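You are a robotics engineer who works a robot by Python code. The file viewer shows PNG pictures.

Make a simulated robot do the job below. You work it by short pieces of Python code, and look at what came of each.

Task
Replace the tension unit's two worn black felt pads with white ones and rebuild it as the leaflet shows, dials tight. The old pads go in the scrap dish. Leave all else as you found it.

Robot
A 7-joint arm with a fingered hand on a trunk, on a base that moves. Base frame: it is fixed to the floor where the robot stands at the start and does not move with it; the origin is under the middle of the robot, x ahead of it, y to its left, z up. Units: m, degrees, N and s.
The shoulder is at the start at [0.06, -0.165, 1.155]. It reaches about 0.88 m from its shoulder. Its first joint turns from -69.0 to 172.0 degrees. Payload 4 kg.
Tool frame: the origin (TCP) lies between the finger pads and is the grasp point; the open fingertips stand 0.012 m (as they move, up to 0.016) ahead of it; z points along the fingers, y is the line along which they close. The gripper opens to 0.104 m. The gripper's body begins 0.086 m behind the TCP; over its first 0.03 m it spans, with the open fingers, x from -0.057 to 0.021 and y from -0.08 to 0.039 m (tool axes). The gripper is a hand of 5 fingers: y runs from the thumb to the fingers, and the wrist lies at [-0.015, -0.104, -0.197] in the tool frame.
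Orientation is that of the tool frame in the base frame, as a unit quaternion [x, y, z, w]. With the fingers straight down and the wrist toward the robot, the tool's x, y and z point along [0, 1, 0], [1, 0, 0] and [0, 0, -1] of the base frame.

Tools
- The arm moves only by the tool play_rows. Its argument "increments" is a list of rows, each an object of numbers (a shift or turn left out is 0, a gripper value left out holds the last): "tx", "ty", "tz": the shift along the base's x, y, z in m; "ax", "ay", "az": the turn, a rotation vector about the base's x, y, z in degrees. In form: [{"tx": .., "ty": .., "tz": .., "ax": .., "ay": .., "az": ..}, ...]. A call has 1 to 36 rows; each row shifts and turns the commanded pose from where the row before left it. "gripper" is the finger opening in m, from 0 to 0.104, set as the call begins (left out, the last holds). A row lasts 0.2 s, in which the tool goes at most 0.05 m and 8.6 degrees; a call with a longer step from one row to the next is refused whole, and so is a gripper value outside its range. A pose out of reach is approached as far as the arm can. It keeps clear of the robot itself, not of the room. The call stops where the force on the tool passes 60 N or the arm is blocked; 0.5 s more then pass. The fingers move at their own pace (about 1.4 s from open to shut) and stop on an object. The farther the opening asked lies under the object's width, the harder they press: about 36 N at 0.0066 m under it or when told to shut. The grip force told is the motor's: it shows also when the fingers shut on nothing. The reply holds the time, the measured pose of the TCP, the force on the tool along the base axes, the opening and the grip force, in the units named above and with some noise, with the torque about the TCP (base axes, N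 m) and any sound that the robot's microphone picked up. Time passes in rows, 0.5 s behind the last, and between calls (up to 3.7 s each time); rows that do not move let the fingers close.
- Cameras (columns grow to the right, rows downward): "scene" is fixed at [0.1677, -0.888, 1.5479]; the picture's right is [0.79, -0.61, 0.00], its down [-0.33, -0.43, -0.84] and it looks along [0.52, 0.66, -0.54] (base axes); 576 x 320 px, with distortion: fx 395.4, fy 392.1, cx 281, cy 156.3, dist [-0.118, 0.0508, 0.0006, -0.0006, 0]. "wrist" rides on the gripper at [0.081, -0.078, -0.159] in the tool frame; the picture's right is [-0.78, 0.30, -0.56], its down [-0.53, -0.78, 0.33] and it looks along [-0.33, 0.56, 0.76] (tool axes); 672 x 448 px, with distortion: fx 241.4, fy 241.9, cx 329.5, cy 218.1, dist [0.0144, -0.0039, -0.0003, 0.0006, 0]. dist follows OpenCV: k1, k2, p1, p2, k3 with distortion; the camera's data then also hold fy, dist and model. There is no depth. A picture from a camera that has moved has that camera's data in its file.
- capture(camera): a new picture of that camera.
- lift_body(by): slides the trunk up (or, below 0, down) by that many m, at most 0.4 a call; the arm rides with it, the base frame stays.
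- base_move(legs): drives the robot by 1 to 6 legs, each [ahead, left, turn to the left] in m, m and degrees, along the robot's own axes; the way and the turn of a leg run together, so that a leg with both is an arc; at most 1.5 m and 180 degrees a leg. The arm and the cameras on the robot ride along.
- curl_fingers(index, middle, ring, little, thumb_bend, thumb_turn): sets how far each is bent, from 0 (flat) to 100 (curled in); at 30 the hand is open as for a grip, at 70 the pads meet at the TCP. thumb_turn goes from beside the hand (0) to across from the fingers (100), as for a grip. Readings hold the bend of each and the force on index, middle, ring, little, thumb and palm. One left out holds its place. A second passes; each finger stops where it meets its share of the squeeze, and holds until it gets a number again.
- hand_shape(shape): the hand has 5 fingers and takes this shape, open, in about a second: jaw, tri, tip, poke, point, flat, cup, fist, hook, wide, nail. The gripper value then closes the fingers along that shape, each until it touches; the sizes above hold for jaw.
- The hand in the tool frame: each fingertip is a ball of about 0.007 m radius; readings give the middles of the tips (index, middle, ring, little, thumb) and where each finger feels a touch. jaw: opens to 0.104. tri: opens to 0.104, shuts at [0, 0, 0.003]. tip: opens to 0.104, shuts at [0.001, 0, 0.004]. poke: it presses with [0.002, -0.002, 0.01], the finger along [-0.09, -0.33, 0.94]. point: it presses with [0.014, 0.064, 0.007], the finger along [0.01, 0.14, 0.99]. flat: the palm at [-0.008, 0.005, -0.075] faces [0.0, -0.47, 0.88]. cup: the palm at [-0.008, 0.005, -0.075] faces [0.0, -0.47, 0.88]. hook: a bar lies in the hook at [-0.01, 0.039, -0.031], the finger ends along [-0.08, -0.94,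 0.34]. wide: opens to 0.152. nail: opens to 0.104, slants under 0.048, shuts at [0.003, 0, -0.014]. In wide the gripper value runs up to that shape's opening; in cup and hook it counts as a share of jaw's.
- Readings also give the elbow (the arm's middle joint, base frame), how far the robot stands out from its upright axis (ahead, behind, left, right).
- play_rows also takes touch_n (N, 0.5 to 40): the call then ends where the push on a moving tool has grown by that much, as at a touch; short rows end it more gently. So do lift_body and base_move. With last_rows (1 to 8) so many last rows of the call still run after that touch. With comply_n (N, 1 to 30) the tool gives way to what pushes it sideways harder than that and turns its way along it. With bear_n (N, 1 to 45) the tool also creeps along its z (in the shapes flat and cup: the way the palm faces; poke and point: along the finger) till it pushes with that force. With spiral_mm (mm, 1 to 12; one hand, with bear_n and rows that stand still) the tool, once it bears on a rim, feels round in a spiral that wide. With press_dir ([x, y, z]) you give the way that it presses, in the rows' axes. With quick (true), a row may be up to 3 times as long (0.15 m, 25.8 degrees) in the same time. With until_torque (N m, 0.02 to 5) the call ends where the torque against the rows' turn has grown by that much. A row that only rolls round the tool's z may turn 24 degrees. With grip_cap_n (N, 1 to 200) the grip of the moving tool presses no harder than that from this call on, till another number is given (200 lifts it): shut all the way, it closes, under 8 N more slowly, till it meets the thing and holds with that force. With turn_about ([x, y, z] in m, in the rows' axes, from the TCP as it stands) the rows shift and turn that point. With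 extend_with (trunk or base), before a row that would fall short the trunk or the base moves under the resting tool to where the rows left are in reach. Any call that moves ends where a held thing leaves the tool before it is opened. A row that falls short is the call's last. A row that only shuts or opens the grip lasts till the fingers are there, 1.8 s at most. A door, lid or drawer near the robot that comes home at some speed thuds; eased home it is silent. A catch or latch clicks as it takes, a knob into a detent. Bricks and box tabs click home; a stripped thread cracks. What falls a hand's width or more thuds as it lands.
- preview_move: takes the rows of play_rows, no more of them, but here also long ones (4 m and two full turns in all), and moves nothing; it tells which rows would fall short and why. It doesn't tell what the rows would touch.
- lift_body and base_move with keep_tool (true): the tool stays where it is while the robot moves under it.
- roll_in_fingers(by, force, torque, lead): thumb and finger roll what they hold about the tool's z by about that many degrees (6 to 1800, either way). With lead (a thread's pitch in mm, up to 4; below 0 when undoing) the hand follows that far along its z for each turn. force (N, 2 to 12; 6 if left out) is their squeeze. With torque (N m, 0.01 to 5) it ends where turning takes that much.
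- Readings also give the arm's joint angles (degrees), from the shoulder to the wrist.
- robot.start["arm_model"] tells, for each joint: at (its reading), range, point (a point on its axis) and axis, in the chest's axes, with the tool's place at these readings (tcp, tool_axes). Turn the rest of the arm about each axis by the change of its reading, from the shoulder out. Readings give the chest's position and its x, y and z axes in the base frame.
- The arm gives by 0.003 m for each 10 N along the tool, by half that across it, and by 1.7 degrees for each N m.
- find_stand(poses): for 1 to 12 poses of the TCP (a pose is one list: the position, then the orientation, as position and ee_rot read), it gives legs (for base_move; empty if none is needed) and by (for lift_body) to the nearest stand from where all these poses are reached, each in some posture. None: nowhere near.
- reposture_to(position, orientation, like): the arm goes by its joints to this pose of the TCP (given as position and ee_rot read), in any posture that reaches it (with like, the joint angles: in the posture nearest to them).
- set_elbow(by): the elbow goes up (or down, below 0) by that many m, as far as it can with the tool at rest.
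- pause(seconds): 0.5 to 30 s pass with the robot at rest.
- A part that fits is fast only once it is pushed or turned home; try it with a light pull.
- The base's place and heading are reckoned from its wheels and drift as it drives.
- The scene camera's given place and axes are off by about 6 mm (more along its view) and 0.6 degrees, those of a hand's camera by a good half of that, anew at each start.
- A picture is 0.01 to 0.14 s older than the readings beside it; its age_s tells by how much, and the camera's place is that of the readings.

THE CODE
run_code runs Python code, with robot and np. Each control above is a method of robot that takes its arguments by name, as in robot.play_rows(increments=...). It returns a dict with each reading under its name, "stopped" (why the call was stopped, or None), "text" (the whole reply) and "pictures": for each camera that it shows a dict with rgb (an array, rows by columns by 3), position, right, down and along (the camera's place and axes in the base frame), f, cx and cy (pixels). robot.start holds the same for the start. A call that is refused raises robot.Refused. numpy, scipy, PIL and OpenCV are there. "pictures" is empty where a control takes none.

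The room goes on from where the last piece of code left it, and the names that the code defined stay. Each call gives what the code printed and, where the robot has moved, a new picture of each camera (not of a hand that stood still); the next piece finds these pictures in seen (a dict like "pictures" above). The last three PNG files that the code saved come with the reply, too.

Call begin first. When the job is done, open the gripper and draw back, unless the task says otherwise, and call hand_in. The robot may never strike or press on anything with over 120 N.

Request:
begin()

```text
The code runs in /workdir/runs/start0.
time_s: 0.0
position: [0.3041, -0.4244, 1.1652]
ee_rot: [0.707, 0.707, 0.001, -0.002]
contact_force: [0.4, 0.2, -0.1]
torque: [0.01, 0.01, -0.02]
width: 0.1037
grip_force: 0.0
shape: jaw
bend: [30.0, 30.0, 30.0, 30.0, 30.0, 97.0]
finger forces: [0.1, 0.0, 0.0, 0.1, 0.0, 0.1]
fingertips: [[0.006, 0.0579, 0.0034], [-0.0111, 0.0591, 0.0044], [-0.0281, 0.0589, 0.0006], [-0.0424, 0.0567, -0.0178], [0.0003, -0.0584, 0.0018]]
joint angles: [-10.0, 75.2, 71.1, 119.2, 92.2, -115.1, 16.5]
elbow: [0.0533, -0.4979, 1.086]
trunk travel left (down, up): [-0.65, 0.26]
robot x, y, heading: [-0.0001, -0.002, 0.1]
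stands out: [0.38, 0.24, 0.24, 0.565]
chest position: [0.0012, -0.0047, 1.155]
chest axes: [[1.0, 0.0, -0.0007], [0.0, 1.0, 0.0041], [0.0007, -0.0041, 1.0]]
at 0 s; pictures: scene, wrist
```

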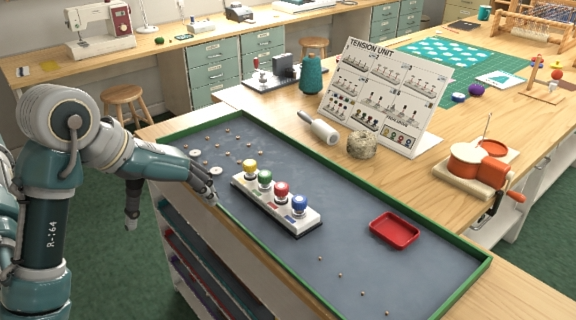

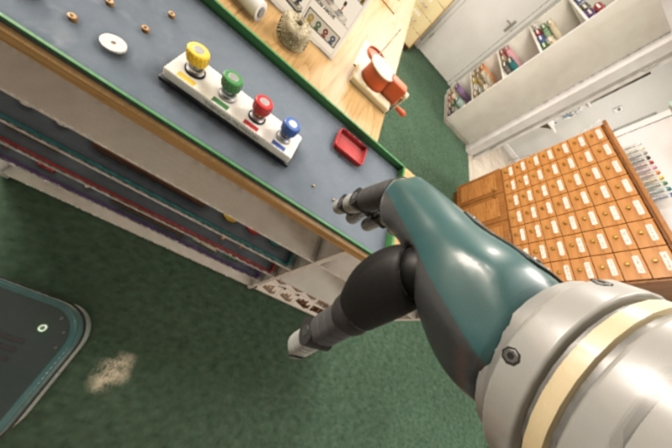

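```python
import numpy as np, cv2
from PIL import Image
print(robot.start.keys())
for k,v in robot.start['pictures'].items():
    print(k,{a:(b if a!='rgb' else b.shape) for a,b in v.items()})
print(robot.start['arm_model'])
s=robot.start['pictures']['scene']['rgb']
Image.fromarray(s).resize((1728,960),Image.LANCZOS).save('s.png')
Image.fromarray(s[25:170,305:465]).resize((1280,1160),Image.LANCZOS).save('l.png')
```

```text
dict_keys(['stopped', 'text', 'time_s', 'position', 'ee_rot', 'contact_force', 'torque', 'width', 'grip_force', 'shape', 'bend', 'finger forces', 'fingertips', 'joint angles', 'elbow', 'trunk travel left (down, up)', 'robot x, y, heading', 'stands out', 'chest position', 'chest axes', 'pictures', 'arm_model'])
scene {'position': array([ 0.1677, -0.888 ,  1.5479]), 'right': array([ 0.7886, -0.6149,  0.    ]), 'down': array([-0.3346, -0.4292, -0.8389]), 'along': array([ 0.5159,  0.6616, -0.5442]), 'f': 395.4, 'cx': 281.0, 'cy': 156.3, 'fy': 392.1, 'dist': array([-0.118 ,  0.0508,  0.0006, -0.0006,  0.    ]), 'model': 'radial', 'age_s': 0.021, 'rgb': (320, 576, 3)}
wrist {'position': array([ 0.2275, -0.3439,  1.3248]), 'right': array([ 0.2963, -0.7766,  0.5559]), 'down': array([-0.7777, -0.534 , -0.3316]), 'along': array([ 0.5543, -0.3342, -0.7622]), 'f': 241.4, 'cx': 329.5, 'cy': 218.1, 'fy': 241.9, 'dist': array([ 0.0144, -0.0039, -0.0003,  0.0006,  0.    ]), 'model': 'radial', 'age_s': 0.034, 'rgb': (448, 672, 3)}
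{'at': [-9.96, 75.16, 71.12, 119.19, 92.17, -115.12, 16.52], 'range': [[-66.0, 170.0], [-23.0, 147.0], [-147.0, 147.0], [2.0, 144.0], [-164.0, 164.0], [-115.0, 115.0], [-172.0, 172.0]], 'point': [[0.0592, -0.0903, 0.0003], [0.0592, -0.1603, 0.0006], [0.0547, -0.259, -0.0247], [0.0538, -0.4941, -0.0669], [0.1024, -0.4864, 0.025], [0.1976, -0.4291, 0.2122], [0.2307, -0.4294, 0.1682]], 'axis': [[0.0, -1.0, 0.0041], [-0.9851, 0.0007, 0.1722], [-0.0441, -0.9677, -0.2484], [-0.8781, -0.081, 0.4715], [0.4374, 0.2633, 0.8599], [0.2269, -0.9576, 0.1778], [0.6022, -0.0055, -0.7983]], 'slides': [False, False, False, False, False, False, False], 'tcp': [0.3021, -0.4154, 0.0149], 'tool_axes': [[0.0001, 1.0, -0.0069], [1.0, -0.0001, 0.0005], [0.0005, -0.0069, -1.0]]}
at 0 s; pictures: s.png, l.png
```

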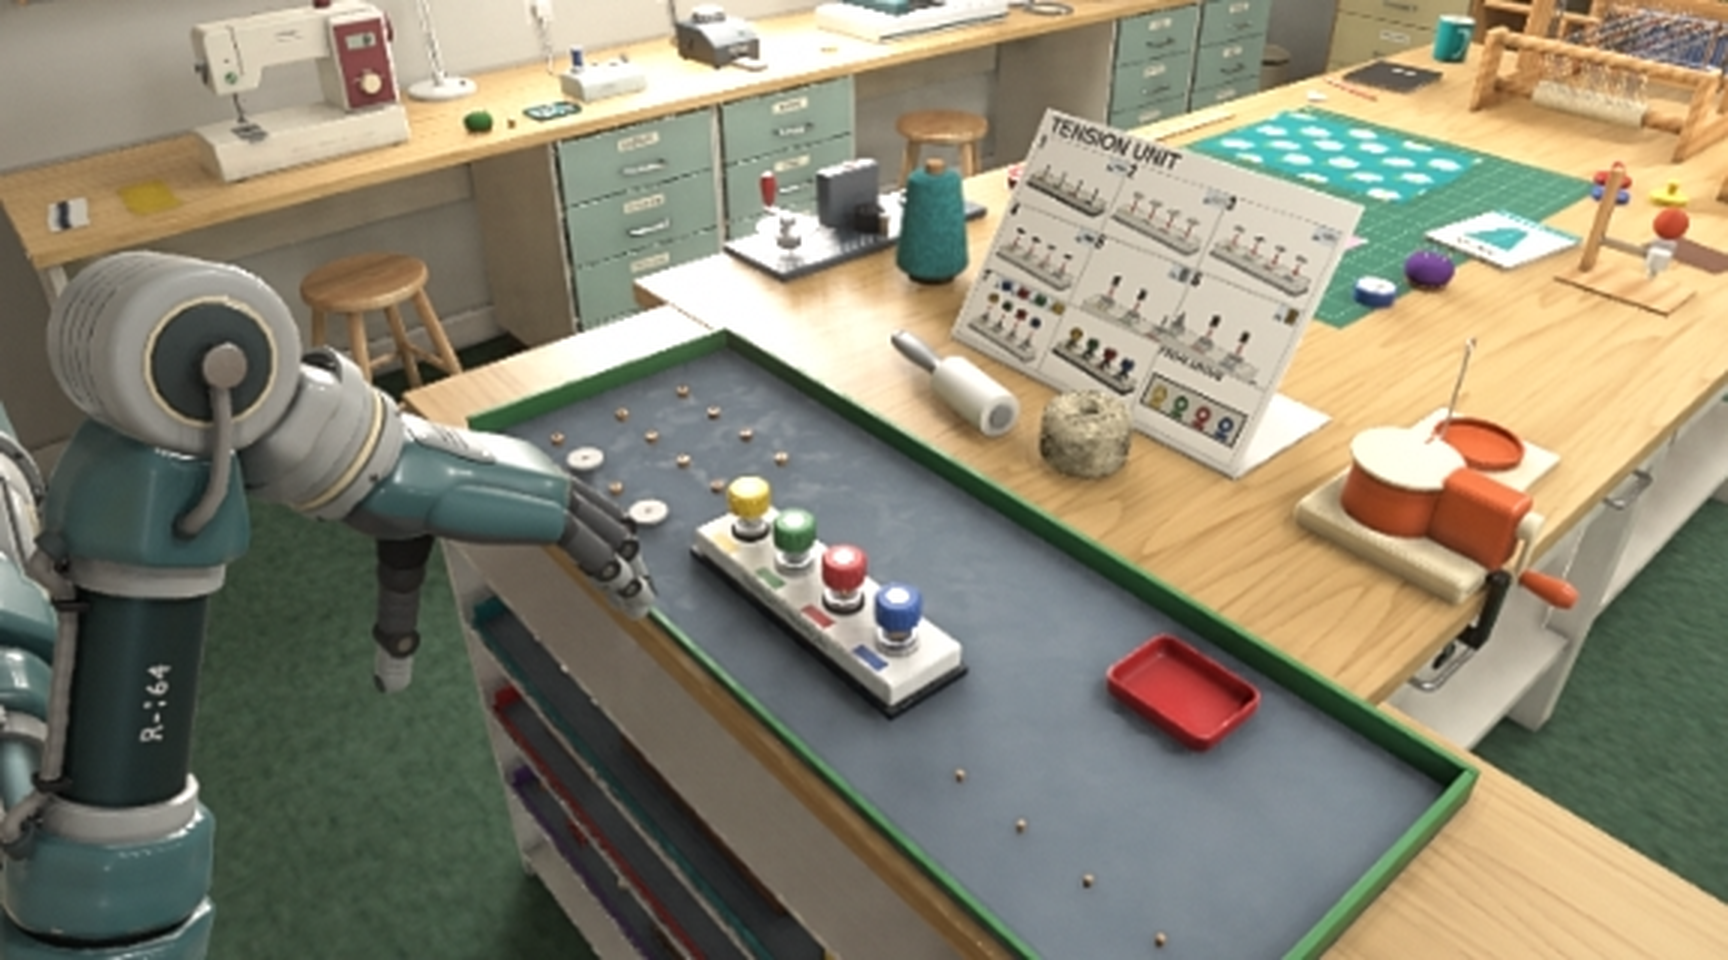

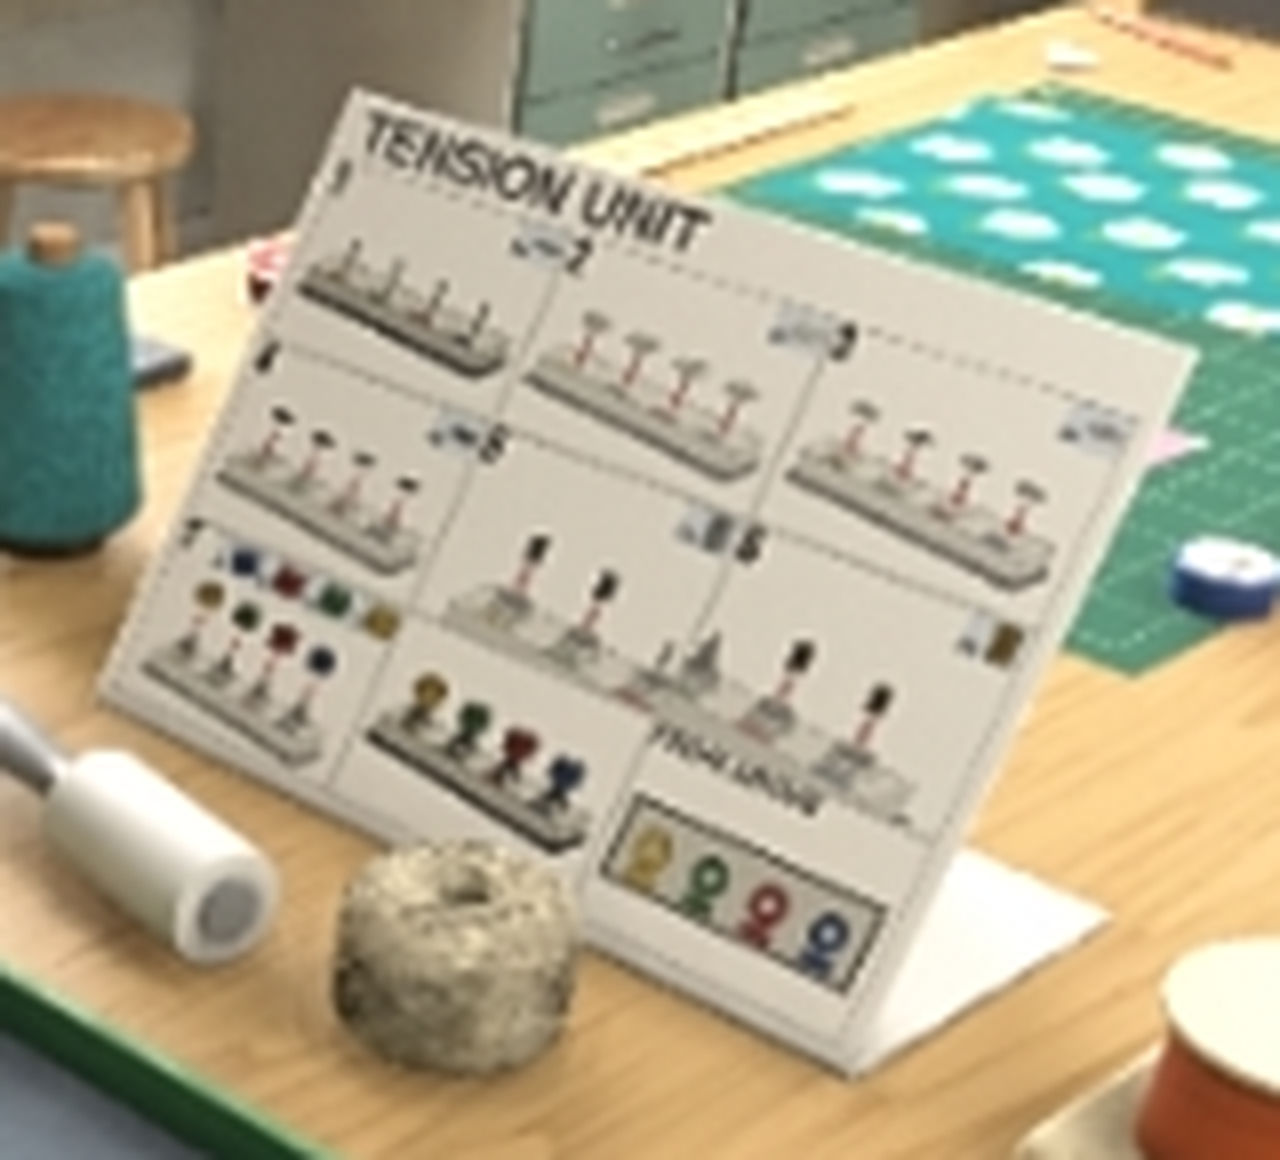

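```python
from scipy.spatial.transform import Rotation as Rot
import time
def KD(p):
    return np.array([[p['f'],0,p['cx']],[0,p.get('fy',p['f']),p['cy']],[0,0,1.]]), np.array(p['dist'],float)
def Rc(p): return np.array([p['right'],p['down'],p['along']]).T
def ray(p,u,v):
    K,D=KD(p)
    x=cv2.undistortPointsIter(np.array([[[u,v]]],float),K,D,None,None,(3,50,1e-9))[0,0]
    d=Rc(p)@np.array([x[0],x[1],1.]); return np.array(p['position'],float),d/np.linalg.norm(d)
def proj(p,X):
    K,D=KD(p); X=np.atleast_2d(X).astype(float)
    Xc=(X-np.array(p['position']))@Rc(p)
    return cv2.projectPoints(Xc,np.zeros(3),np.zeros(3),K,D)[0][:,0]
def onz(p,u,v,z):
    o,d=ray(p,u,v); return o+d*(z-o[2])/d[2]
def tri(obs):
    A=np.zeros((3,3));b=np.zeros(3);R=[]
    for p,u,v in obs:
        o,d=ray(p,u,v);M=np.eye(3)-np.outer(d,d);A+=M;b+=M@o;R.append((o,M))
    X=np.linalg.solve(A,b); return X,[round(float(np.linalg.norm(M@(X-o))),4) for o,M in R]
def crop(p,x0,y0,x1,y1,s,name,grid=True):
    im=p['rgb'] if isinstance(p,dict) else p
    x0=max(0,int(x0));y0=max(0,int(y0));x1=min(im.shape[1],int(x1));y1=min(im.shape[0],int(y1))
    c=cv2.resize(im[y0:y1,x0:x1],None,fx=s,fy=s,interpolation=cv2.INTER_CUBIC).copy()
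    if grid:
        st=10 if (x1-x0)<=160 else (20 if (x1-x0)<=350 else 50)
        for x in range((x0//st+1)*st,x1,st):
            X=int((x-x0+.5)*s);cv2.line(c,(X,0),(X,8),(255,255,0),1);cv2.putText(c,str(x),(X-12,20),0,.4,(255,255,0),1)
        for y in range((y0//st+1)*st,y1,st):
            Y=int((y-y0+.5)*s);cv2.line(c,(0,Y),(8,Y),(255,255,0),1);cv2.putText(c,str(y),(10,Y+4),0,.4,(255,255,0),1)
    if name: Image.fromarray(c).save(name)
    return c
S0=robot.start['pictures']['scene'];W0=robot.start['pictures']['wrist']
crop(W0,0,0,400,230,4,'w.png')
crop(S0,170,110,340,250,8,'s.png')
for n,a,b in [('yel',(249.5,162),(198,49)),('blue',(299.3,198),(291,124)),('pad',(216,170),(113,43)),('dish',(394,231),(350,146))]:
    print(n,tri([(S0,*a),(W0,*b)]))
```

```text
yel (array([ 0.64202077, -0.14151947,  0.95672615]), [0.0015, 0.0015])
blue (array([ 0.64384298, -0.34479507,  0.95826455]), [0.0039, 0.0039])
pad (array([ 0.60010791, -0.02085469,  0.88079978]), [0.0024, 0.0024])
dish (array([ 0.80165944, -0.51445936,  0.88879941]), [0.0004, 0.0004])
at 0 s; pictures: w.png, s.png
```

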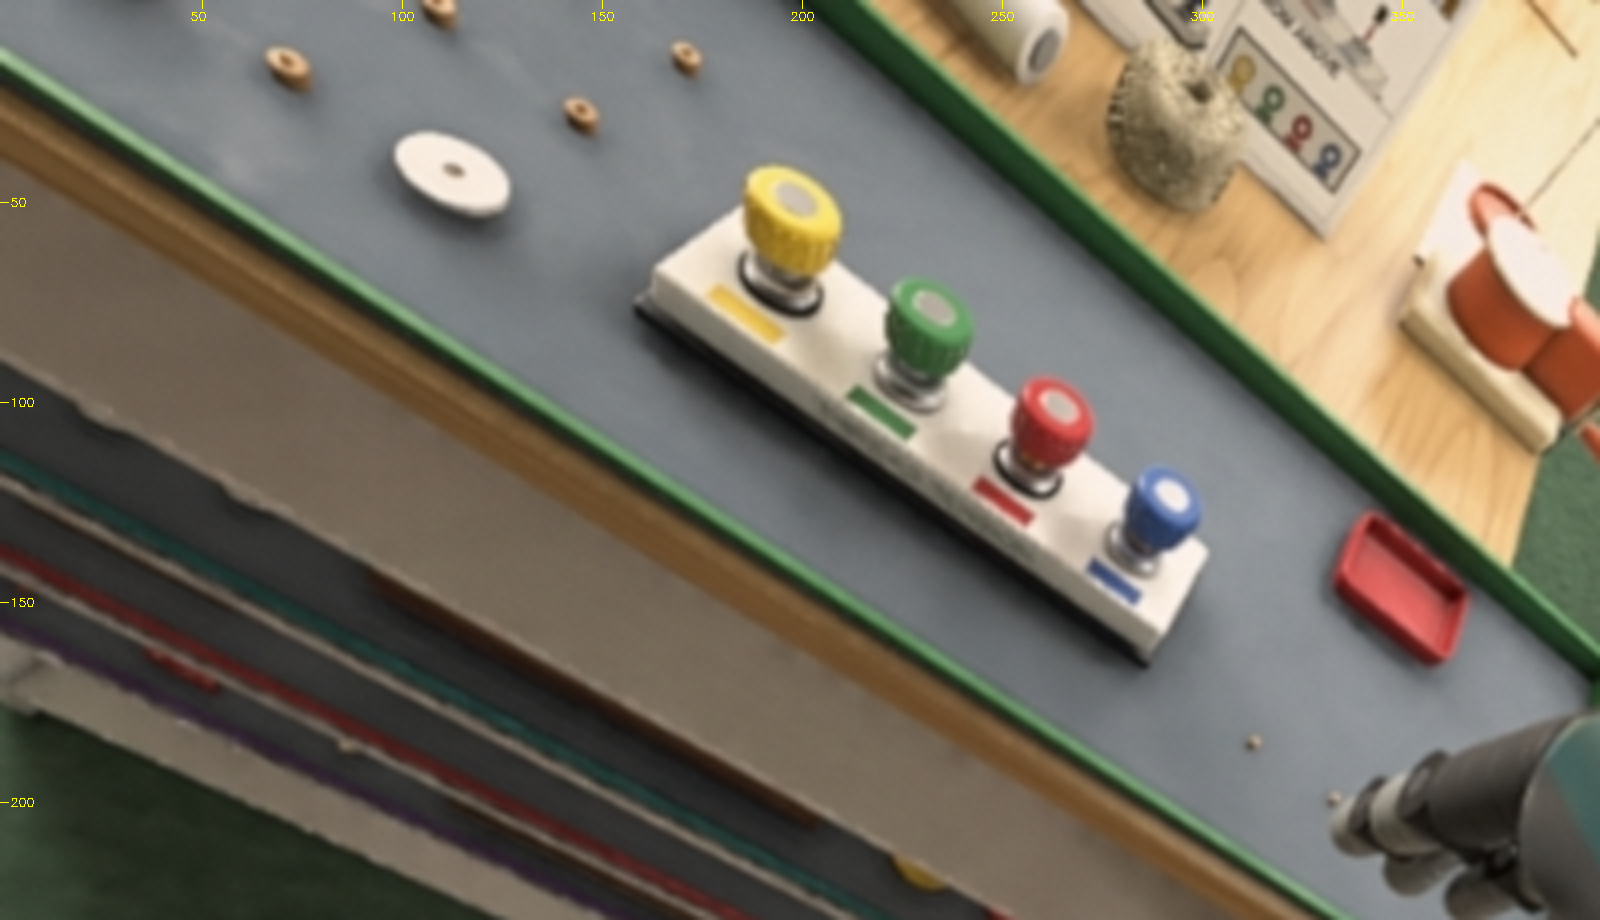

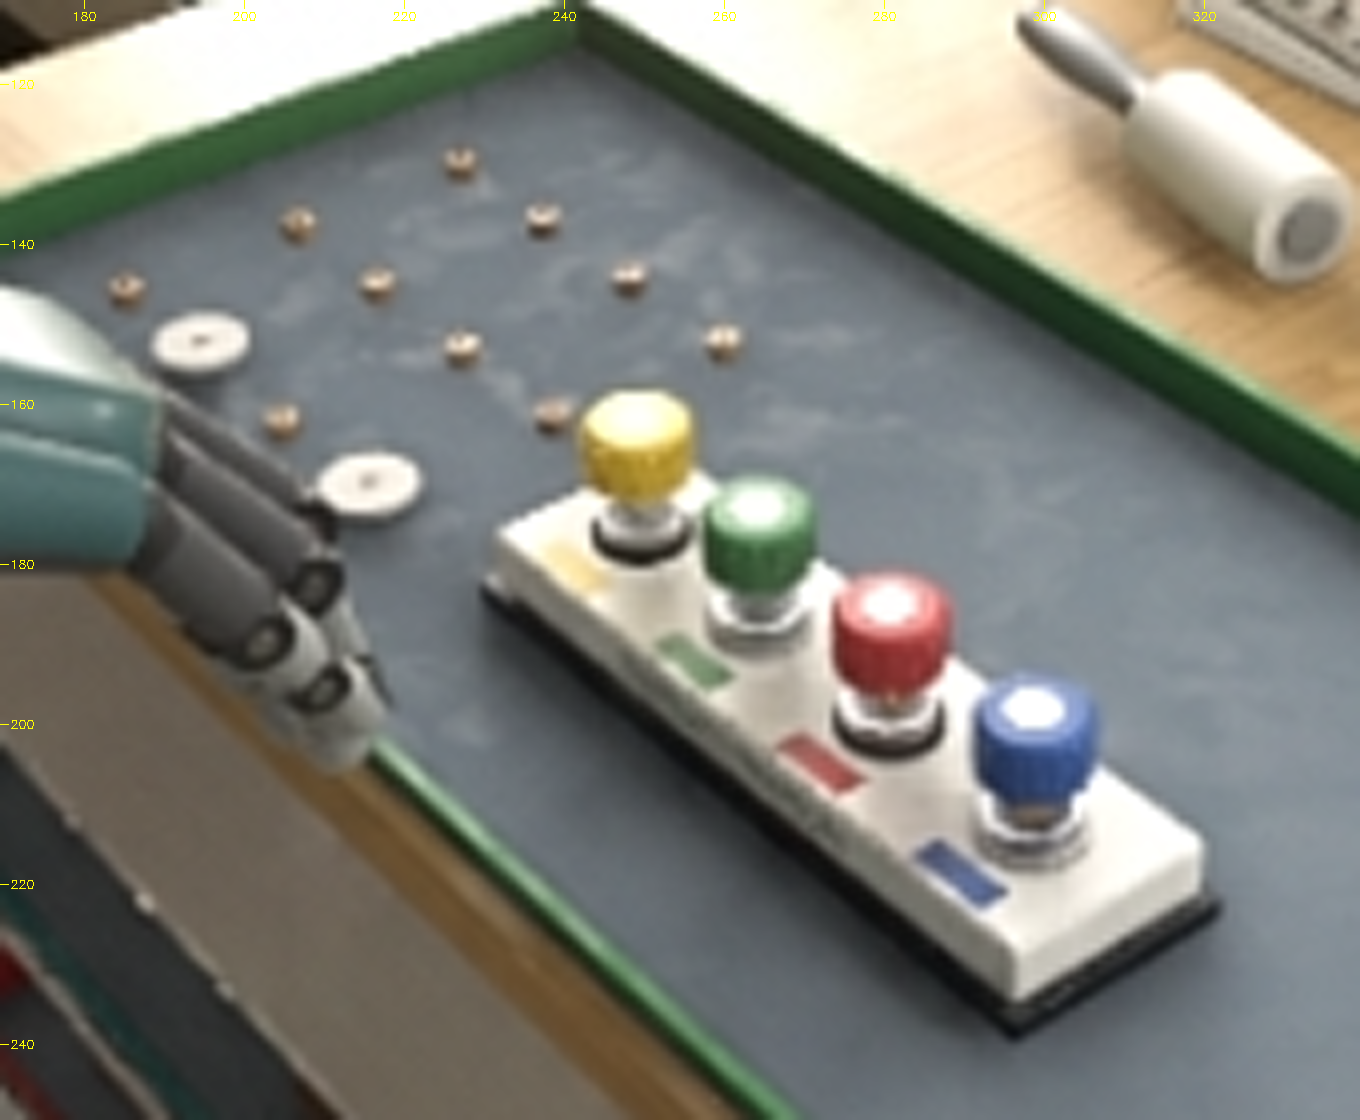

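```python
np.set_printoptions(precision=4,suppress=True,linewidth=150)
print('leaf BR',tri([(S0,411.5,159.5),(W0,331,59)]))
print('base corner',tri([(S0,296.5,238.5),(W0,286,165.5)]))
print('peg',tri([(S0,319.5,258),(W0,313,185)]))
print('peg',tri([(S0,204.6,162),(W0,71.5,16)]))
print('peg',tri([(S0,238.4,161),(W0,144.5,28)]))
print('peg',tri([(S0,259.7,152),(W0,171,13.5)]))
for n,uv in dict(leafBL=(317,112),leafBR=(411.5,159.5),trayFL=(242,111),trayFR=(492,257),trayNL=(157,139),edge=(135,133),edge2=(300,300),twine=(362,152),cone=(310,90)).items():
    print(n,onz(S0,*uv,0.87))
for uv in [(226.8,129.5),(237,136.5),(248,144),(259.7,152),(206.7,137.3),(216.5,144.8),(227,152.6),(238.4,161),(185.2,145.3),(194.4,152),(204.6,162),(215.6,169.6),(319.5,258),(340,275),(362.5,293),(386.5,313)]:
    print(uv,onz(S0,*uv,0.878))
```

```text
leaf BR (array([ 1.1175, -0.3349,  0.8728]), [0.0012, 0.0012])
base corner (array([ 0.6026, -0.3872,  0.8858]), [0.0023, 0.0023])
peg (array([ 0.6037, -0.4651,  0.8852]), [0.0025, 0.0025])
peg (array([0.597 , 0.0431, 0.8773]), [0.002, 0.002])
peg (array([ 0.6789, -0.0206,  0.8804]), [0.0025, 0.0025])
peg (array([ 0.7596, -0.0194,  0.8819]), [0.0016, 0.0016])
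leafBL [1.1122 0.0992 0.87  ]
leafBR [ 1.1234 -0.3315  0.87  ]
trayFL [0.8906 0.283  0.87  ]
trayFR [ 0.9306 -0.7062  0.87  ]
trayNL [0.5433 0.2836 0.87  ]
edge [0.4979 0.3732 0.87  ]
edge2 [ 0.5081 -0.5145  0.87  ]
twine [ 1.032  -0.2041  0.87  ]
cone [1.2322 0.275  0.87  ]
(226.8, 129.5) [0.7602 0.1795 0.878 ]
(237, 136.5) [0.7617 0.1158 0.878 ]
(248, 144) [0.7635 0.0517 0.878 ]
(259.7, 152) [ 0.7651 -0.0122  0.878 ]
(206.7, 137.3) [0.6779 0.1747 0.878 ]
(216.5, 144.8) [0.6793 0.1111 0.878 ]
(227, 152.6) [0.6813 0.0487 0.878 ]
(238.4, 161) [ 0.6836 -0.0144  0.878 ]
(185.2, 145.3) [0.5964 0.1722 0.878 ]
(194.4, 152) [0.601 0.116 0.878]
(204.6, 162) [0.5987 0.0446 0.878 ]
(215.6, 169.6) [ 0.6048 -0.0119  0.878 ]
(319.5, 258) [ 0.6115 -0.4591  0.878 ]
(340, 275) [ 0.6129 -0.5227  0.878 ]
(362.5, 293) [ 0.6154 -0.5857  0.878 ]
(386.5, 313) [ 0.6163 -0.6487  0.878 ]
at 0 s; pictures: none, as the robot has not moved
```

```python
ST={'r':robot.start}
LOG=[]
def upd(r):
    ST['r']=r; LOG.append({k:v for k,v in r.items() if k!='pictures'}); return r
def P(): return np.array(ST['r']['position'],float)
def RR(): return Rot.from_quat(ST['r']['ee_rot'])
R0=Rot.from_matrix(np.array([[0,1,0],[1,0,0],[0,0,-1.]]).T)
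def ori(yaw=0,pitch=0,roll=0):
    return Rot.from_euler('z',yaw,degrees=True)*Rot.from_euler('y',-pitch,degrees=True)*Rot.from_euler('x',roll,degrees=True)*R0
def mkrows(d,rv,step=0.03,astep=6,n=None):
    d=np.array(d,float);rv=np.array(rv,float)
    if n is None: n=max(1,int(np.ceil(np.linalg.norm(d)/step-1e-9)),int(np.ceil(np.linalg.norm(rv)/astep-1e-9)))
    return [dict(tx=float(d[0]/n),ty=float(d[1]/n),tz=float(d[2]/n),ax=float(rv[0]/n),ay=float(rv[1]/n),az=float(rv[2]/n)) for _ in range(n)]
def rows_to(p,R=None,step=0.03,astep=6):
    d=np.array(p,float)-P()
    rv=np.zeros(3) if R is None else (R*RR().inv()).as_rotvec(degrees=True)
    return mkrows(d,rv,step,astep)
def show(r=None,keys=('position','contact_force','torque','width','grip_force','finger forces')):
    r=r or ST['r']
    e=(Rot.from_quat(r['ee_rot'])*R0.inv()).as_euler('ZYX',degrees=True)
    print('t',r['time_s'],'ypr',np.round(e,1),{k:r.get(k) for k in keys},'STOP:' if r['stopped'] else '',r['stopped'] or '')
def play(rows,**k):
    r=None
    for i in range(0,len(rows),36):
        r=upd(robot.play_rows(increments=rows[i:i+36],**k))
        if r['stopped']: break
    return r
def go(p,R=None,step=0.03,astep=6,**k):
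    return play(rows_to(p,R,step,astep),**k)
def rel(dx=0,dy=0,dz=0,step=0.03,**k):
    return play(mkrows([dx,dy,dz],[0,0,0],step),**k)
def cap(c='wrist'):
    r=robot.capture(camera=c); return r['pictures'][c]
r=upd(robot.lift_body(by=0.10)); print(r['text'])
print(robot.preview_move(increments=rows_to([0.80,-0.15,1.15],ori(10,35),step=4,astep=360))['text'])
```

```text
time_s: 1.9
position: [0.3027, -0.4253, 1.2651]
ee_rot: [0.707, 0.707, 0.001, -0.003]
contact_force: [-0.6, 0.7, -0.5]
torque: [0.02, -0.02, -0.03]
width: 0.1037
grip_force: 0.0
shape: jaw
bend: [30.0, 30.0, 30.0, 30.0, 30.0, 97.0]
finger forces: [0.0, 0.0, 0.0, 0.0, 0.0, 0.1]
fingertips: [[0.006, 0.0579, 0.0034], [-0.0111, 0.0591, 0.0044], [-0.0281, 0.0589, 0.0006], [-0.0424, 0.0567, -0.0178], [0.0003, -0.0584, 0.0018]]
joint angles: [-9.7, 75.3, 71.0, 119.1, 92.3, -115.2, 16.7]
elbow: [0.0537, -0.4986, 1.1851]
trunk travel left (down, up): [-0.75, 0.16]
robot x, y, heading: [-0.0001, -0.002, 0.1]
stands out: [0.38, 0.24, 0.24, 0.566]
chest position: [0.0004, -0.0048, 1.2537]
chest axes: [[1.0, 0.0, -0.0007], [0.0, 1.0, 0.0042], [0.0007, -0.0042, 1.0]]
would fall short: row 1 (row 1: joint 1, 2 at its end (1 is at the shoulder); short by 0.006 m and 0.0 degrees; another posture of the arm reaches the last pose; with extend_with the robot looks for a place from which the rows are in reach)
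fingertips at the last pose, as now bent (base frame): [[0.848, -0.134, 1.183], [0.852, -0.15, 1.182], [0.852, -0.168, 1.186], [0.843, -0.184, 1.2], [0.754, -0.156, 1.116]]
at 2 s; pictures: scene, wrist
```

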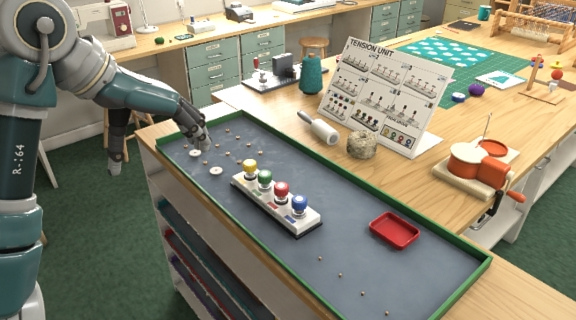

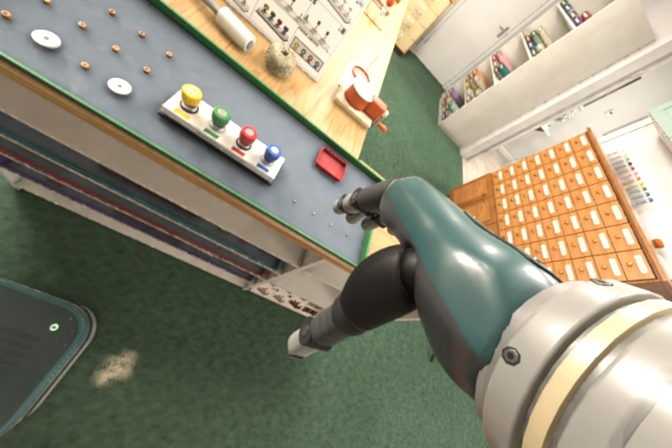

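```python
r=go([0.60,-0.25,1.2],ori(5,10)); show(); print(r['joint angles'],r['elbow'])
print(robot.preview_move(increments=rows_to([0.85,-0.2,1.15],ori(10,35)))['text'])
```

```text
t 5.5 ypr [  4.8 -10.1  -0.3] {'position': [0.6015, -0.2498, 1.2023], 'contact_force': [-0.6, -0.2, -0.4], 'torque': [0.01, -0.04, -0.03], 'width': 0.1038, 'grip_force': 0.1, 'finger forces': [0.0, 0.1, 0.0, 0.0, 0.0, 0.1]}  
[-40.4, 121.8, 47.6, 104.9, 82.0, -48.4, 44.7] [0.1949, -0.448, 1.3922]
would fall short: row 8, 9 (row 8: joint 1, 2 at its end (1 is at the shoulder); short by 0.005 m and 0.0 degrees; another posture of the arm reaches the last pose; with extend_with the robot looks for a place from which the rows are in reach)
fingertips at the last pose, as now bent (base frame): [[0.896, -0.184, 1.181], [0.901, -0.201, 1.181], [0.901, -0.218, 1.184], [0.892, -0.235, 1.198], [0.803, -0.207, 1.114]]
at 6 s; pictures: scene, wrist
```

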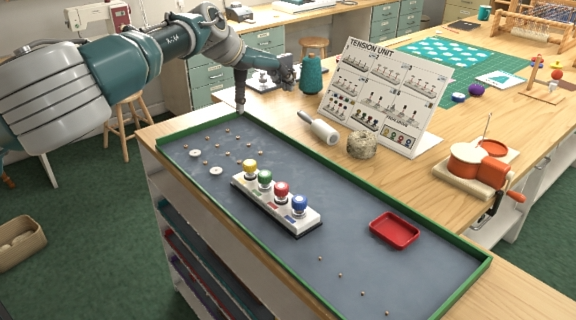

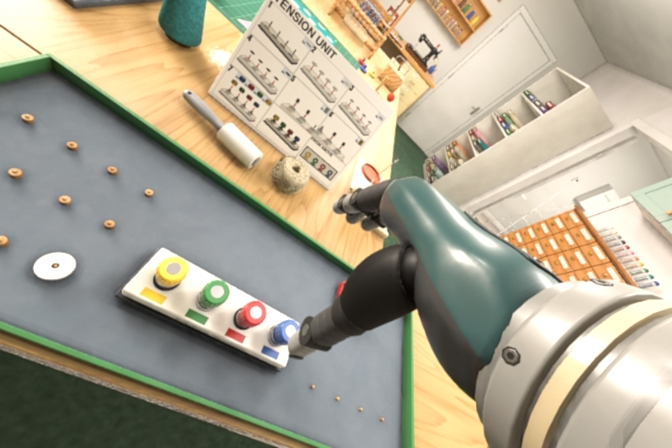

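```python
W1=seen['wrist']
r=go([0.84,-0.22,1.12],ori(0,25)); show(); print(r['joint angles'],r['elbow'])
W2=cap(); print(W2['position'])
crop(W2,150,0,480,250,4,'w.png')
```

```text
t 8.1 ypr [  1.  -22.4  -0.3] {'position': [0.7986, -0.2213, 1.1331], 'contact_force': [-0.4, 0.4, 0.1], 'torque': [0.01, 0.02, 0.02], 'width': 0.1038, 'grip_force': 0.1, 'finger forces': [0.0, 0.0, 0.0, 0.0, 0.0, 0.1]}  
[-66.3, 146.2, 48.9, 68.5, 67.7, -25.0, 60.3] [0.3322, -0.3414, 1.3631]
[ 0.6645 -0.1413  1.2507]
at 8 s; pictures: scene, wrist, w.png
```

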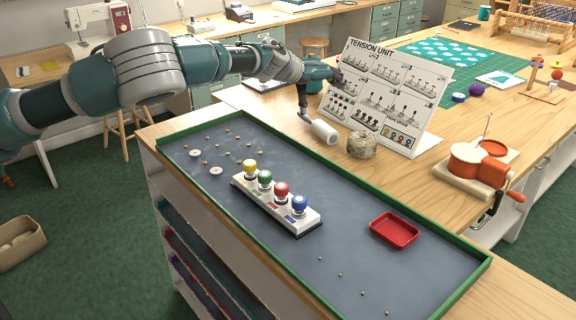

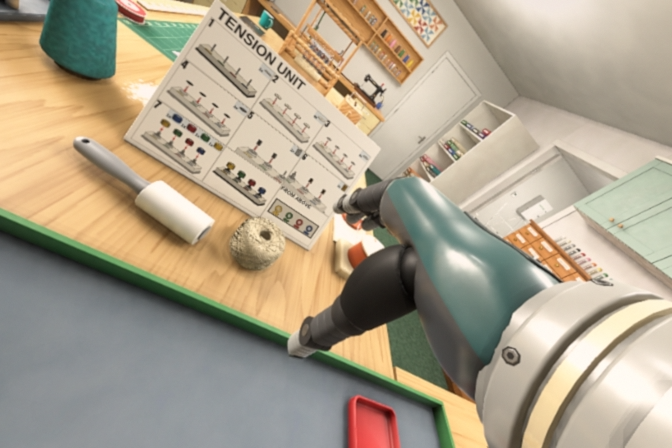

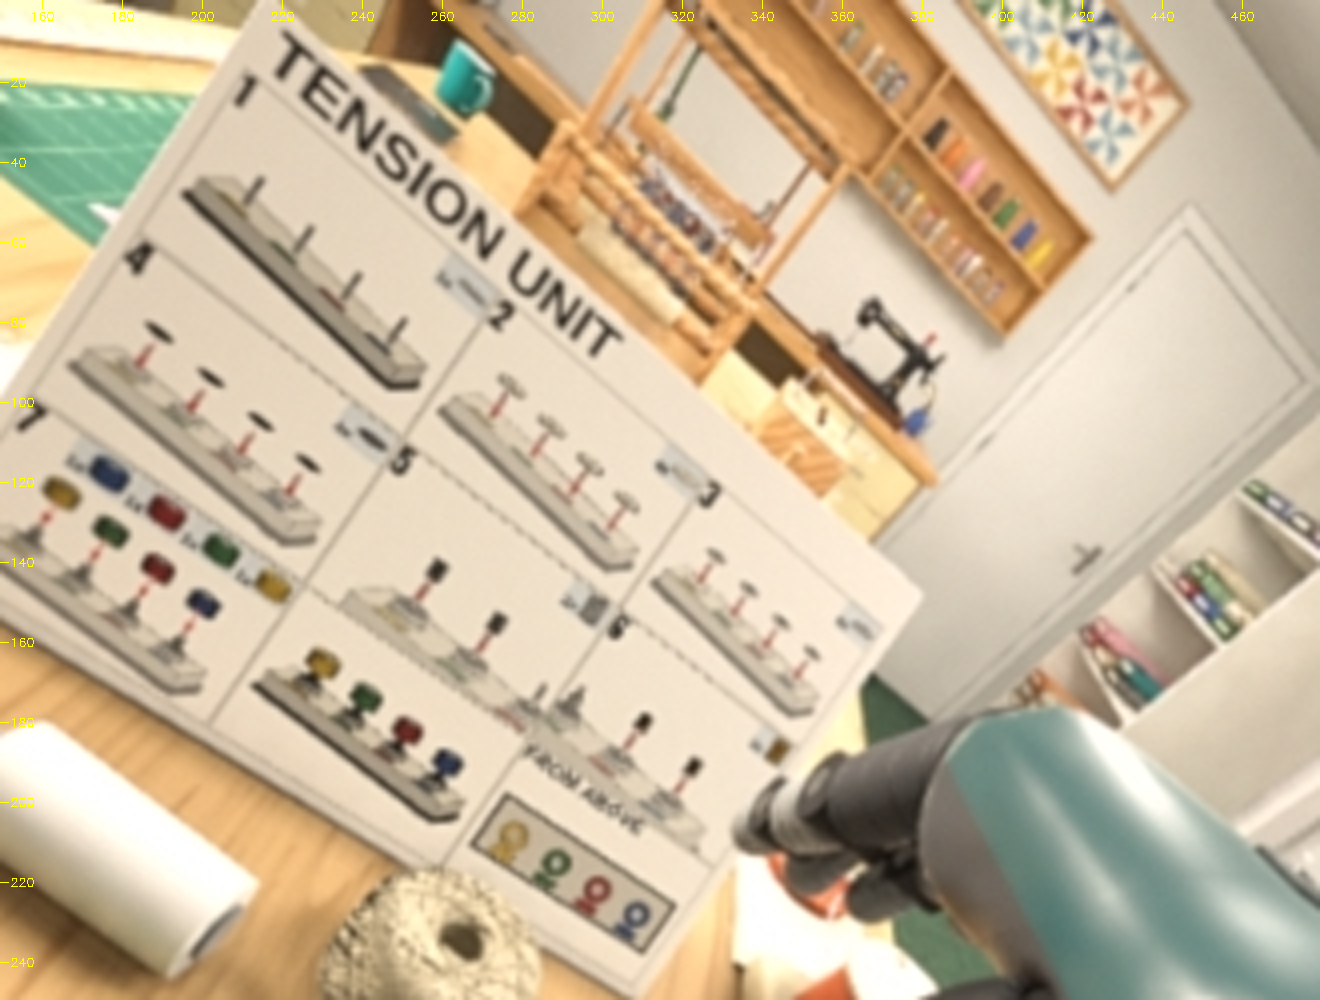

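```python
r=upd(robot.set_elbow(by=-0.2)); show(); print(r['joint angles'],r['elbow'],r['stands out'])
for z in (0.1,0.2,0.3): print(onz(W0,88,325,z),onz(W0,0,425,z),onz(W0,0,278,z))
print(onz(W0,252,285,0.0),onz(W0,5,178,0.0))
print(robot.preview_move(increments=rows_to([0.95,-0.2,1.12],ori(0,30)))['text'])
```

```text
t 8.6 ypr [  1.  -22.4  -0.3] {'position': [0.7987, -0.2213, 1.1332], 'contact_force': [0.5, 0.6, -0.6], 'torque': [-0.02, -0.02, -0.02], 'width': 0.1038, 'grip_force': 0.0, 'finger forces': [0.1, 0.0, 0.0, 0.0, 0.0, 0.0]}  
[-66.3, 146.2, 48.9, 68.5, 67.8, -25.0, 60.2] [0.3322, -0.3414, 1.3631] [0.866, 0.24, 0.24, 0.424]
[ 0.1604 -0.1745  0.1   ] [-0.1179 -0.1636  0.1   ] [0.1993 0.1044 0.1   ]
[ 0.1659 -0.1883  0.2   ] [-0.0897 -0.1784  0.2   ] [0.2016 0.0678 0.2   ]
[ 0.1714 -0.2022  0.3   ] [-0.0615 -0.1931  0.3   ] [0.2039 0.0312 0.3   ]
[ 0.5415 -0.6426  0.    ] [0.4905 0.3753 0.    ]
would fall short: row 1, 2, 3, 4, 5, 6 (row 1: joint 1, 2 at its end (1 is at the shoulder); short by 0.024 m and 1.0 degrees; no clear posture reaches the last pose from here; it does with the base 0.1 m ahead and 0.0 to the left; with extend_with the robot looks for a place from which the rows are in reach)
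fingertips at the last pose, as now bent (base frame): [[1.0, -0.197, 1.147], [1.002, -0.214, 1.147], [1.0, -0.231, 1.15], [0.988, -0.246, 1.166], [0.899, -0.203, 1.089]]
at 9 s; pictures: scene, wrist
```

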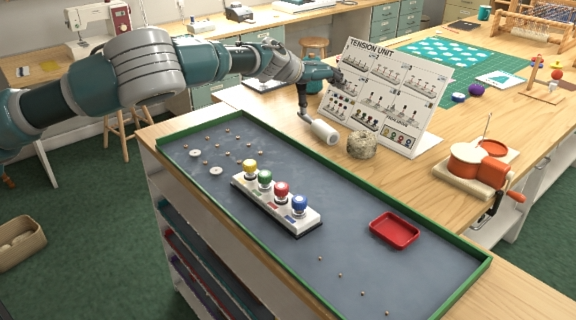

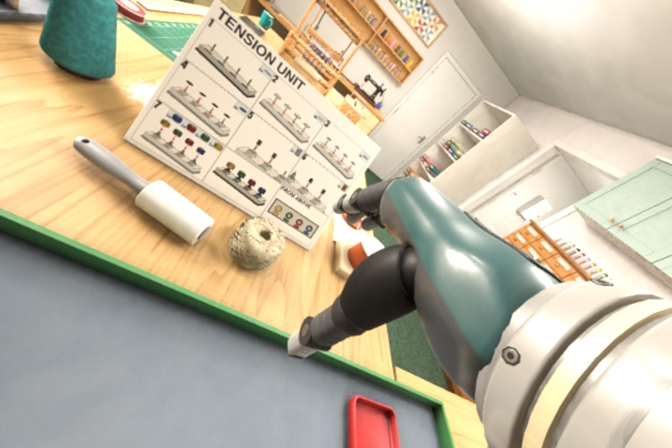

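```python
r=go([0.60,-0.25,1.17],ori(0,20)); show(); print(r['joint angles'],r['elbow'])
r=upd(robot.set_elbow(by=-0.22)); show(); print(r['joint angles'],r['elbow'],r['stands out'])
r=upd(robot.base_move(legs=[[0.14,0,0]])); print(r['text'])
```

```text
t 11.2 ypr [ -0.  -20.2   0.2] {'position': [0.6018, -0.2512, 1.1722], 'contact_force': [0.2, 0.3, -0.1], 'torque': [-0.03, -0.01, 0.02], 'width': 0.1038, 'grip_force': 0.0, 'finger forces': [0.0, 0.0, 0.1, 0.0, 0.0, 0.0]}  
[-41.8, 117.8, 43.3, 114.4, 54.8, -44.8, 69.1] [0.1846, -0.4573, 1.3722]
t 12.4 ypr [ -0.  -20.2   0.2] {'position': [0.6014, -0.2515, 1.1727], 'contact_force': [-0.3, -0.4, -0.5], 'torque': [-0.02, 0.01, 0.01], 'width': 0.1038, 'grip_force': 0.0, 'finger forces': [0.0, 0.0, 0.1, 0.0, 0.0, 0.0]}  
[-62.4, 111.9, 69.7, 114.5, 54.1, -54.0, 60.4] [0.1919, -0.4759, 1.3114] [0.669, 0.24, 0.24, 0.551]
time_s: 14.4
position: [0.746, -0.2463, 1.1721]
ee_rot: [0.693, 0.699, 0.124, 0.123]
contact_force: [-0.4, 0.0, -0.2]
torque: [0.01, -0.02, 0.0]
width: 0.1038
grip_force: 0.1
shape: jaw
bend: [30.0, 30.0, 30.0, 30.0, 30.0, 97.0]
finger forces: [0.1, 0.1, 0.1, 0.0, 0.0, 0.0]
fingertips: [[0.006, 0.0579, 0.0034], [-0.0111, 0.0591, 0.0044], [-0.0281, 0.0589, 0.0006], [-0.0424, 0.0567, -0.0178], [0.0003, -0.0584, 0.0018]]
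joint angles: [-62.4, 112.0, 69.6, 114.4, 54.2, -53.9, 60.4]
elbow: [0.3362, -0.4736, 1.3153]
trunk travel left (down, up): [-0.748, 0.162]
robot x, y, heading: [0.141, -0.001, 0.9]
stands out: [0.67, 0.24, 0.24, 0.551]
chest position: [0.1445, -0.0043, 1.2542]
chest axes: [[1.0, 0.0087, -0.0027], [-0.0087, 1.0, 0.0034], [0.0027, -0.0033, 1.0]]
at 14 s; pictures: scene, wrist
```

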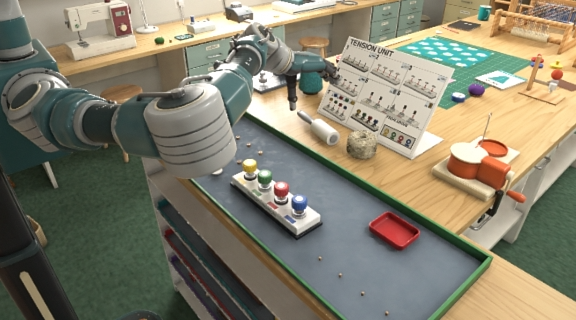

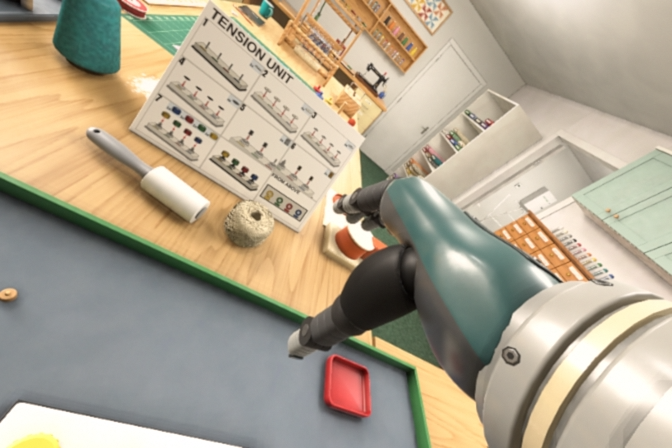

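```python
AM=robot.start['arm_model']
q0=np.array(AM['at']);PT=np.array(AM['point']);AX=np.array(AM['axis']);RG=np.array(AM['range'])
def fk(q,r=None):
    r=r or ST['r']
    R=np.eye(3);t=np.zeros(3);pts=[]
    for i in range(7):
        pts.append(R@PT[i]+t)
        Ri=Rot.from_rotvec(AX[i]/np.linalg.norm(AX[i])*np.radians(q[i]-q0[i])).as_matrix()
        t=t+R@(PT[i]-Ri@PT[i]);R=R@Ri
    C=np.array(r['chest axes']).T;c=np.array(r['chest position'])
    return c+C@(R@np.array(AM['tcp'])+t), C@R@np.array(AM['tool_axes']).T, [c+C@p for p in pts]
p,R,pts=fk(ST['r']['joint angles']);print(p,P(),pts[3])
from scipy.optimize import least_squares
def ik(p,R,qi,w=0.0005):
    mid=RG.mean(1);half=(RG[:,1]-RG[:,0])/2
    def f(q):
        pp,Rr,_=fk(q)
        return np.r_[(pp-p)*10,Rot.from_matrix(Rr@R.as_matrix().T).as_rotvec(),w*20*((q-mid)/half)**3]
    s=least_squares(f,np.clip(qi,RG[:,0]+1,RG[:,1]-1),bounds=(RG[:,0],RG[:,1]))
    return s.x,np.linalg.norm(s.fun[:6]),fk(s.x)[2][3]
rng=np.random.default_rng(0)
for p,R in [([1.0,-0.2,1.1],ori(0,30)),([0.64,-0.14,0.93],ori(0,0)),([0.64,-0.28,0.93],ori(0,0)),([0.76,0.11,0.89],ori(0,0))]:
    print(p);got=[]
    for i in range(12):
        q,e,el=ik(np.array(p),R,rng.uniform(RG[:,0],RG[:,1]))
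        if e<0.01 and not any(np.abs(q-g).max()<8 for g in got): got.append(q);print('  ',np.round(q),round(e,4),el)
```

```text
[ 0.7447 -0.2424  1.1732] [ 0.746  -0.2463  1.1721] [ 0.3395 -0.4711  1.3149]
[1.0, -0.2, 1.1]
   [ 72.  26. -53.  53.  32. -39.  30.] 0.0 [ 0.5057 -0.2987  1.1673]
   [  92.   30. -102.   53. -134.   26. -122.] 0.0001 [ 0.5096 -0.3167  1.2596]
[0.64, -0.14, 0.93]
   [ 56.  56. -75. 122.  33. -73.  70.] 0.0 [ 0.38   -0.4349  1.144 ]
   [  71.   57.  -92.  122. -145.   69. -103.] 0.0001 [ 0.3963 -0.4378  1.1867]
[0.64, -0.28, 0.93]
   [ 38.  74. -54. 117.  44. -56.  51.] 0.0 [ 0.2829 -0.4863  1.1758]
   [-52. 122.  16. 117.  33. -32.  93.] 0.0001 [ 0.3649 -0.449   1.3508]
   [  11.   12.   17.  117. -162.   95.  171.] 0.0002 [ 0.2875 -0.2382  0.932 ]
   [115. -13. 144. 117. 136.  51.  53.] 0.0002 [ 0.515  -0.0961  1.3779]
[0.76, 0.11, 0.89]
   [ 65.   8. -83.  76.  30. -74.  73.] 0.0 [ 0.5136 -0.1914  1.1124]
   [  82.    7. -108.   76. -133.   63.  -92.] 0.0001 [ 0.5407 -0.1827  1.1993]
   [  33.  -15.  -27.   76.  164.   79. -150.] 0.0002 [ 0.3953 -0.065   0.9895]
at 14 s; pictures: none, as the robot has not moved
```

```python
p=np.array([0.76,-0.25,1.2]);R=ori(0,20)
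q,e,el=ik(p,R,np.array([65,40,-70,90,33,-50,50.]));print(q,e,el)
r=upd(robot.reposture_to(position=p.tolist(),orientation=R.as_quat().tolist(),like=q.tolist()));show();print(r['joint angles'],r['elbow'])
print(robot.preview_move(increments=rows_to([0.99,-0.2,1.10],ori(0,30)))['text'])
```

```text
[ 86.2965  65.8159 -68.3334 109.6197  54.6147 -66.2341  47.1618] 1.4018946900285075e-05 [ 0.3641 -0.4653  1.2512]
t 20.4 ypr [ -0.1 -19.8   0.3] {'position': [0.7599, -0.2494, 1.2012], 'contact_force': [0.0, 0.1, 0.6], 'torque': [0.01, 0.0, -0.04], 'width': 0.1038, 'grip_force': 0.1, 'finger forces': [0.0, 0.0, 0.0, 0.0, 0.0, 0.0]}  
[-36.7, 121.7, 44.3, 108.0, 68.0, -45.5, 60.0] [0.3294, -0.4455, 1.3718]
would fall short: row 8, 9 (row 8: joint 1, 2 at its end (1 is at the shoulder); short by 0.016 m and 1.0 degrees; another posture of the arm reaches the last pose; with extend_with the robot looks for a place from which the rows are in reach)
fingertips at the last pose, as now bent (base frame): [[1.042, -0.194, 1.126], [1.043, -0.211, 1.125], [1.041, -0.228, 1.129], [1.03, -0.243, 1.144], [0.94, -0.201, 1.068]]
at 20 s; pictures: scene, wrist
```

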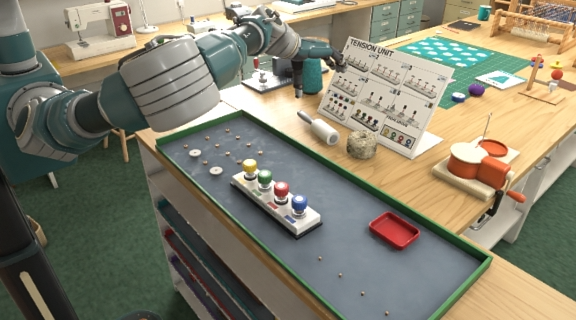

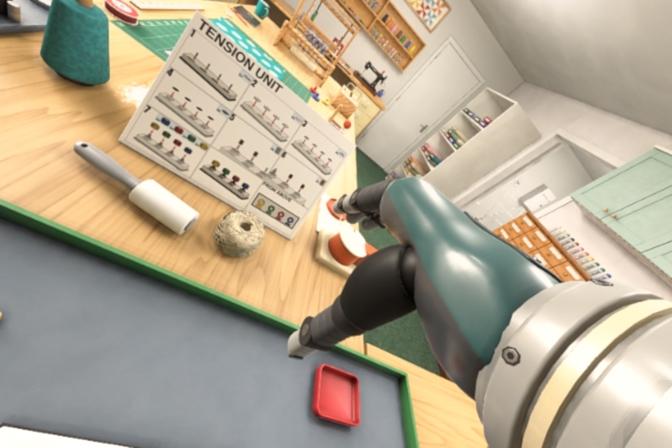

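```python
r=go([0.55,-0.40,1.22],ori(0,20));show();print(r['joint angles'],r['elbow'])
r=upd(robot.set_elbow(by=-0.3));print(r['joint angles'],r['elbow'],r['text'][-200:])
p=np.array([0.62,-0.35,1.22]);R=ori(0,30)
q,e,el=ik(p,R,np.array([45,40,-30,120,33,-70,50.]));print(q,e,el)
try:
    r=upd(robot.reposture_to(position=p.tolist(),orientation=R.as_quat().tolist(),like=q.tolist()));show();print(r['joint angles'],r['elbow'])
except robot.Refused as ex: print(ex)
```

```text
t 22.8 ypr [  0.2 -20.1  -0.1] {'position': [0.5522, -0.4007, 1.2179], 'contact_force': [0.1, 0.1, 0.8], 'torque': [0.0, 0.0, 0.02], 'width': 0.1038, 'grip_force': 0.0, 'finger forces': [0.1, 0.0, 0.0, 0.0, 0.0, 0.1]}  
[-12.2, 68.0, 59.3, 126.5, 76.6, -85.6, 17.0] [0.1933, -0.4885, 1.124]
[26.1, 51.2, 40.3, 126.3, 63.7, -110.5, 8.2] [0.3079, -0.4406, 1.0568] , y, heading: [0.1413, -0.0011, 0.9]
stands out: [0.476, 0.24, 0.24, 0.515]
chest position: [0.1435, -0.0042, 1.2352]
chest axes: [[1.0, 0.0088, -0.002], [-0.0088, 1.0, 0.0035], [0.002, -0.0034, 1.0]]
[ -7.0012  72.2538  41.4559 129.1006  63.3399 -68.358   28.9704] 5.982968556662195e-05 [ 0.2107 -0.4919  1.1431]
t 26.1 ypr [ -0.2 -29.8  -0. ] {'position': [0.6191, -0.3496, 1.2206], 'contact_force': [-0.5, 0.1, 0.5], 'torque': [0.01, 0.02, -0.01], 'width': 0.1038, 'grip_force': 0.0, 'finger forces': [0.0, 0.0, 0.1, 0.0, 0.0, 0.0]}  
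[-7.1, 73.8, 41.1, 129.7, 63.0, -68.4, 30.9] [0.2077, -0.4945, 1.1493]
at 26 s; pictures: scene, wrist
```

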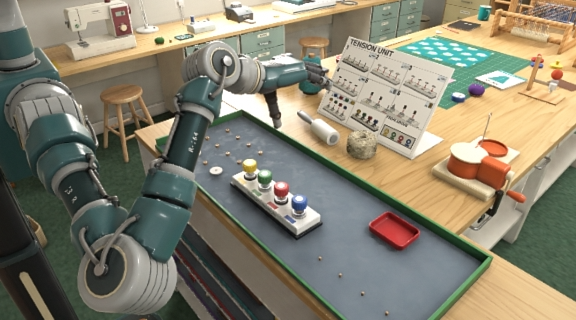

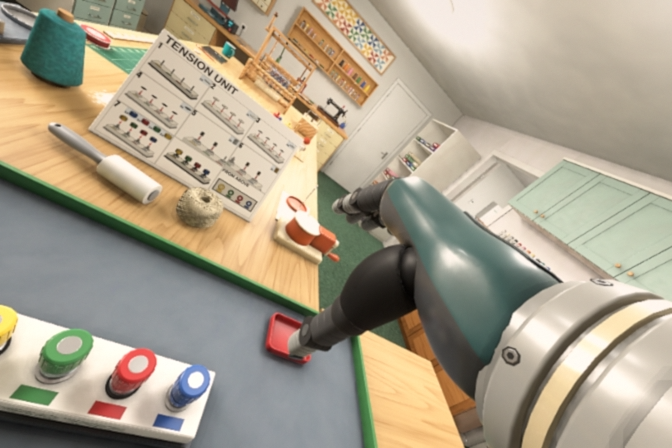

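```python
r=upd(robot.set_elbow(by=-0.12));print(r['joint angles'],r['elbow'])
r=go([0.80,-0.25,1.18],ori(0,30));show();print(r['joint angles'],r['elbow'])
print(robot.preview_move(increments=rows_to([0.99,-0.2,1.10],ori(0,30)))['text'])
```

```text
[32.3, 40.6, 28.0, 129.8, 48.4, -102.0, 8.3] [0.3535, -0.3941, 1.0306]
t 30.0 ypr [  0.5 -29.8  -0.3] {'position': [0.8013, -0.2499, 1.1816], 'contact_force': [0.0, 0.5, -0.5], 'torque': [0.05, 0.01, -0.03], 'width': 0.1038, 'grip_force': 0.0, 'finger forces': [0.1, 0.1, 0.1, 0.1, 0.0, 0.0]}  
[44.6, 27.1, -3.5, 107.8, 23.2, -82.3, 10.9] [0.4272, -0.3183, 1.0408]
every row is in reach
fingertips at the last pose, as now bent (base frame): [[1.041, -0.195, 1.125], [1.043, -0.212, 1.125], [1.04, -0.229, 1.128], [1.029, -0.244, 1.143], [0.94, -0.2, 1.067]]
at 30 s; pictures: scene, wrist
```

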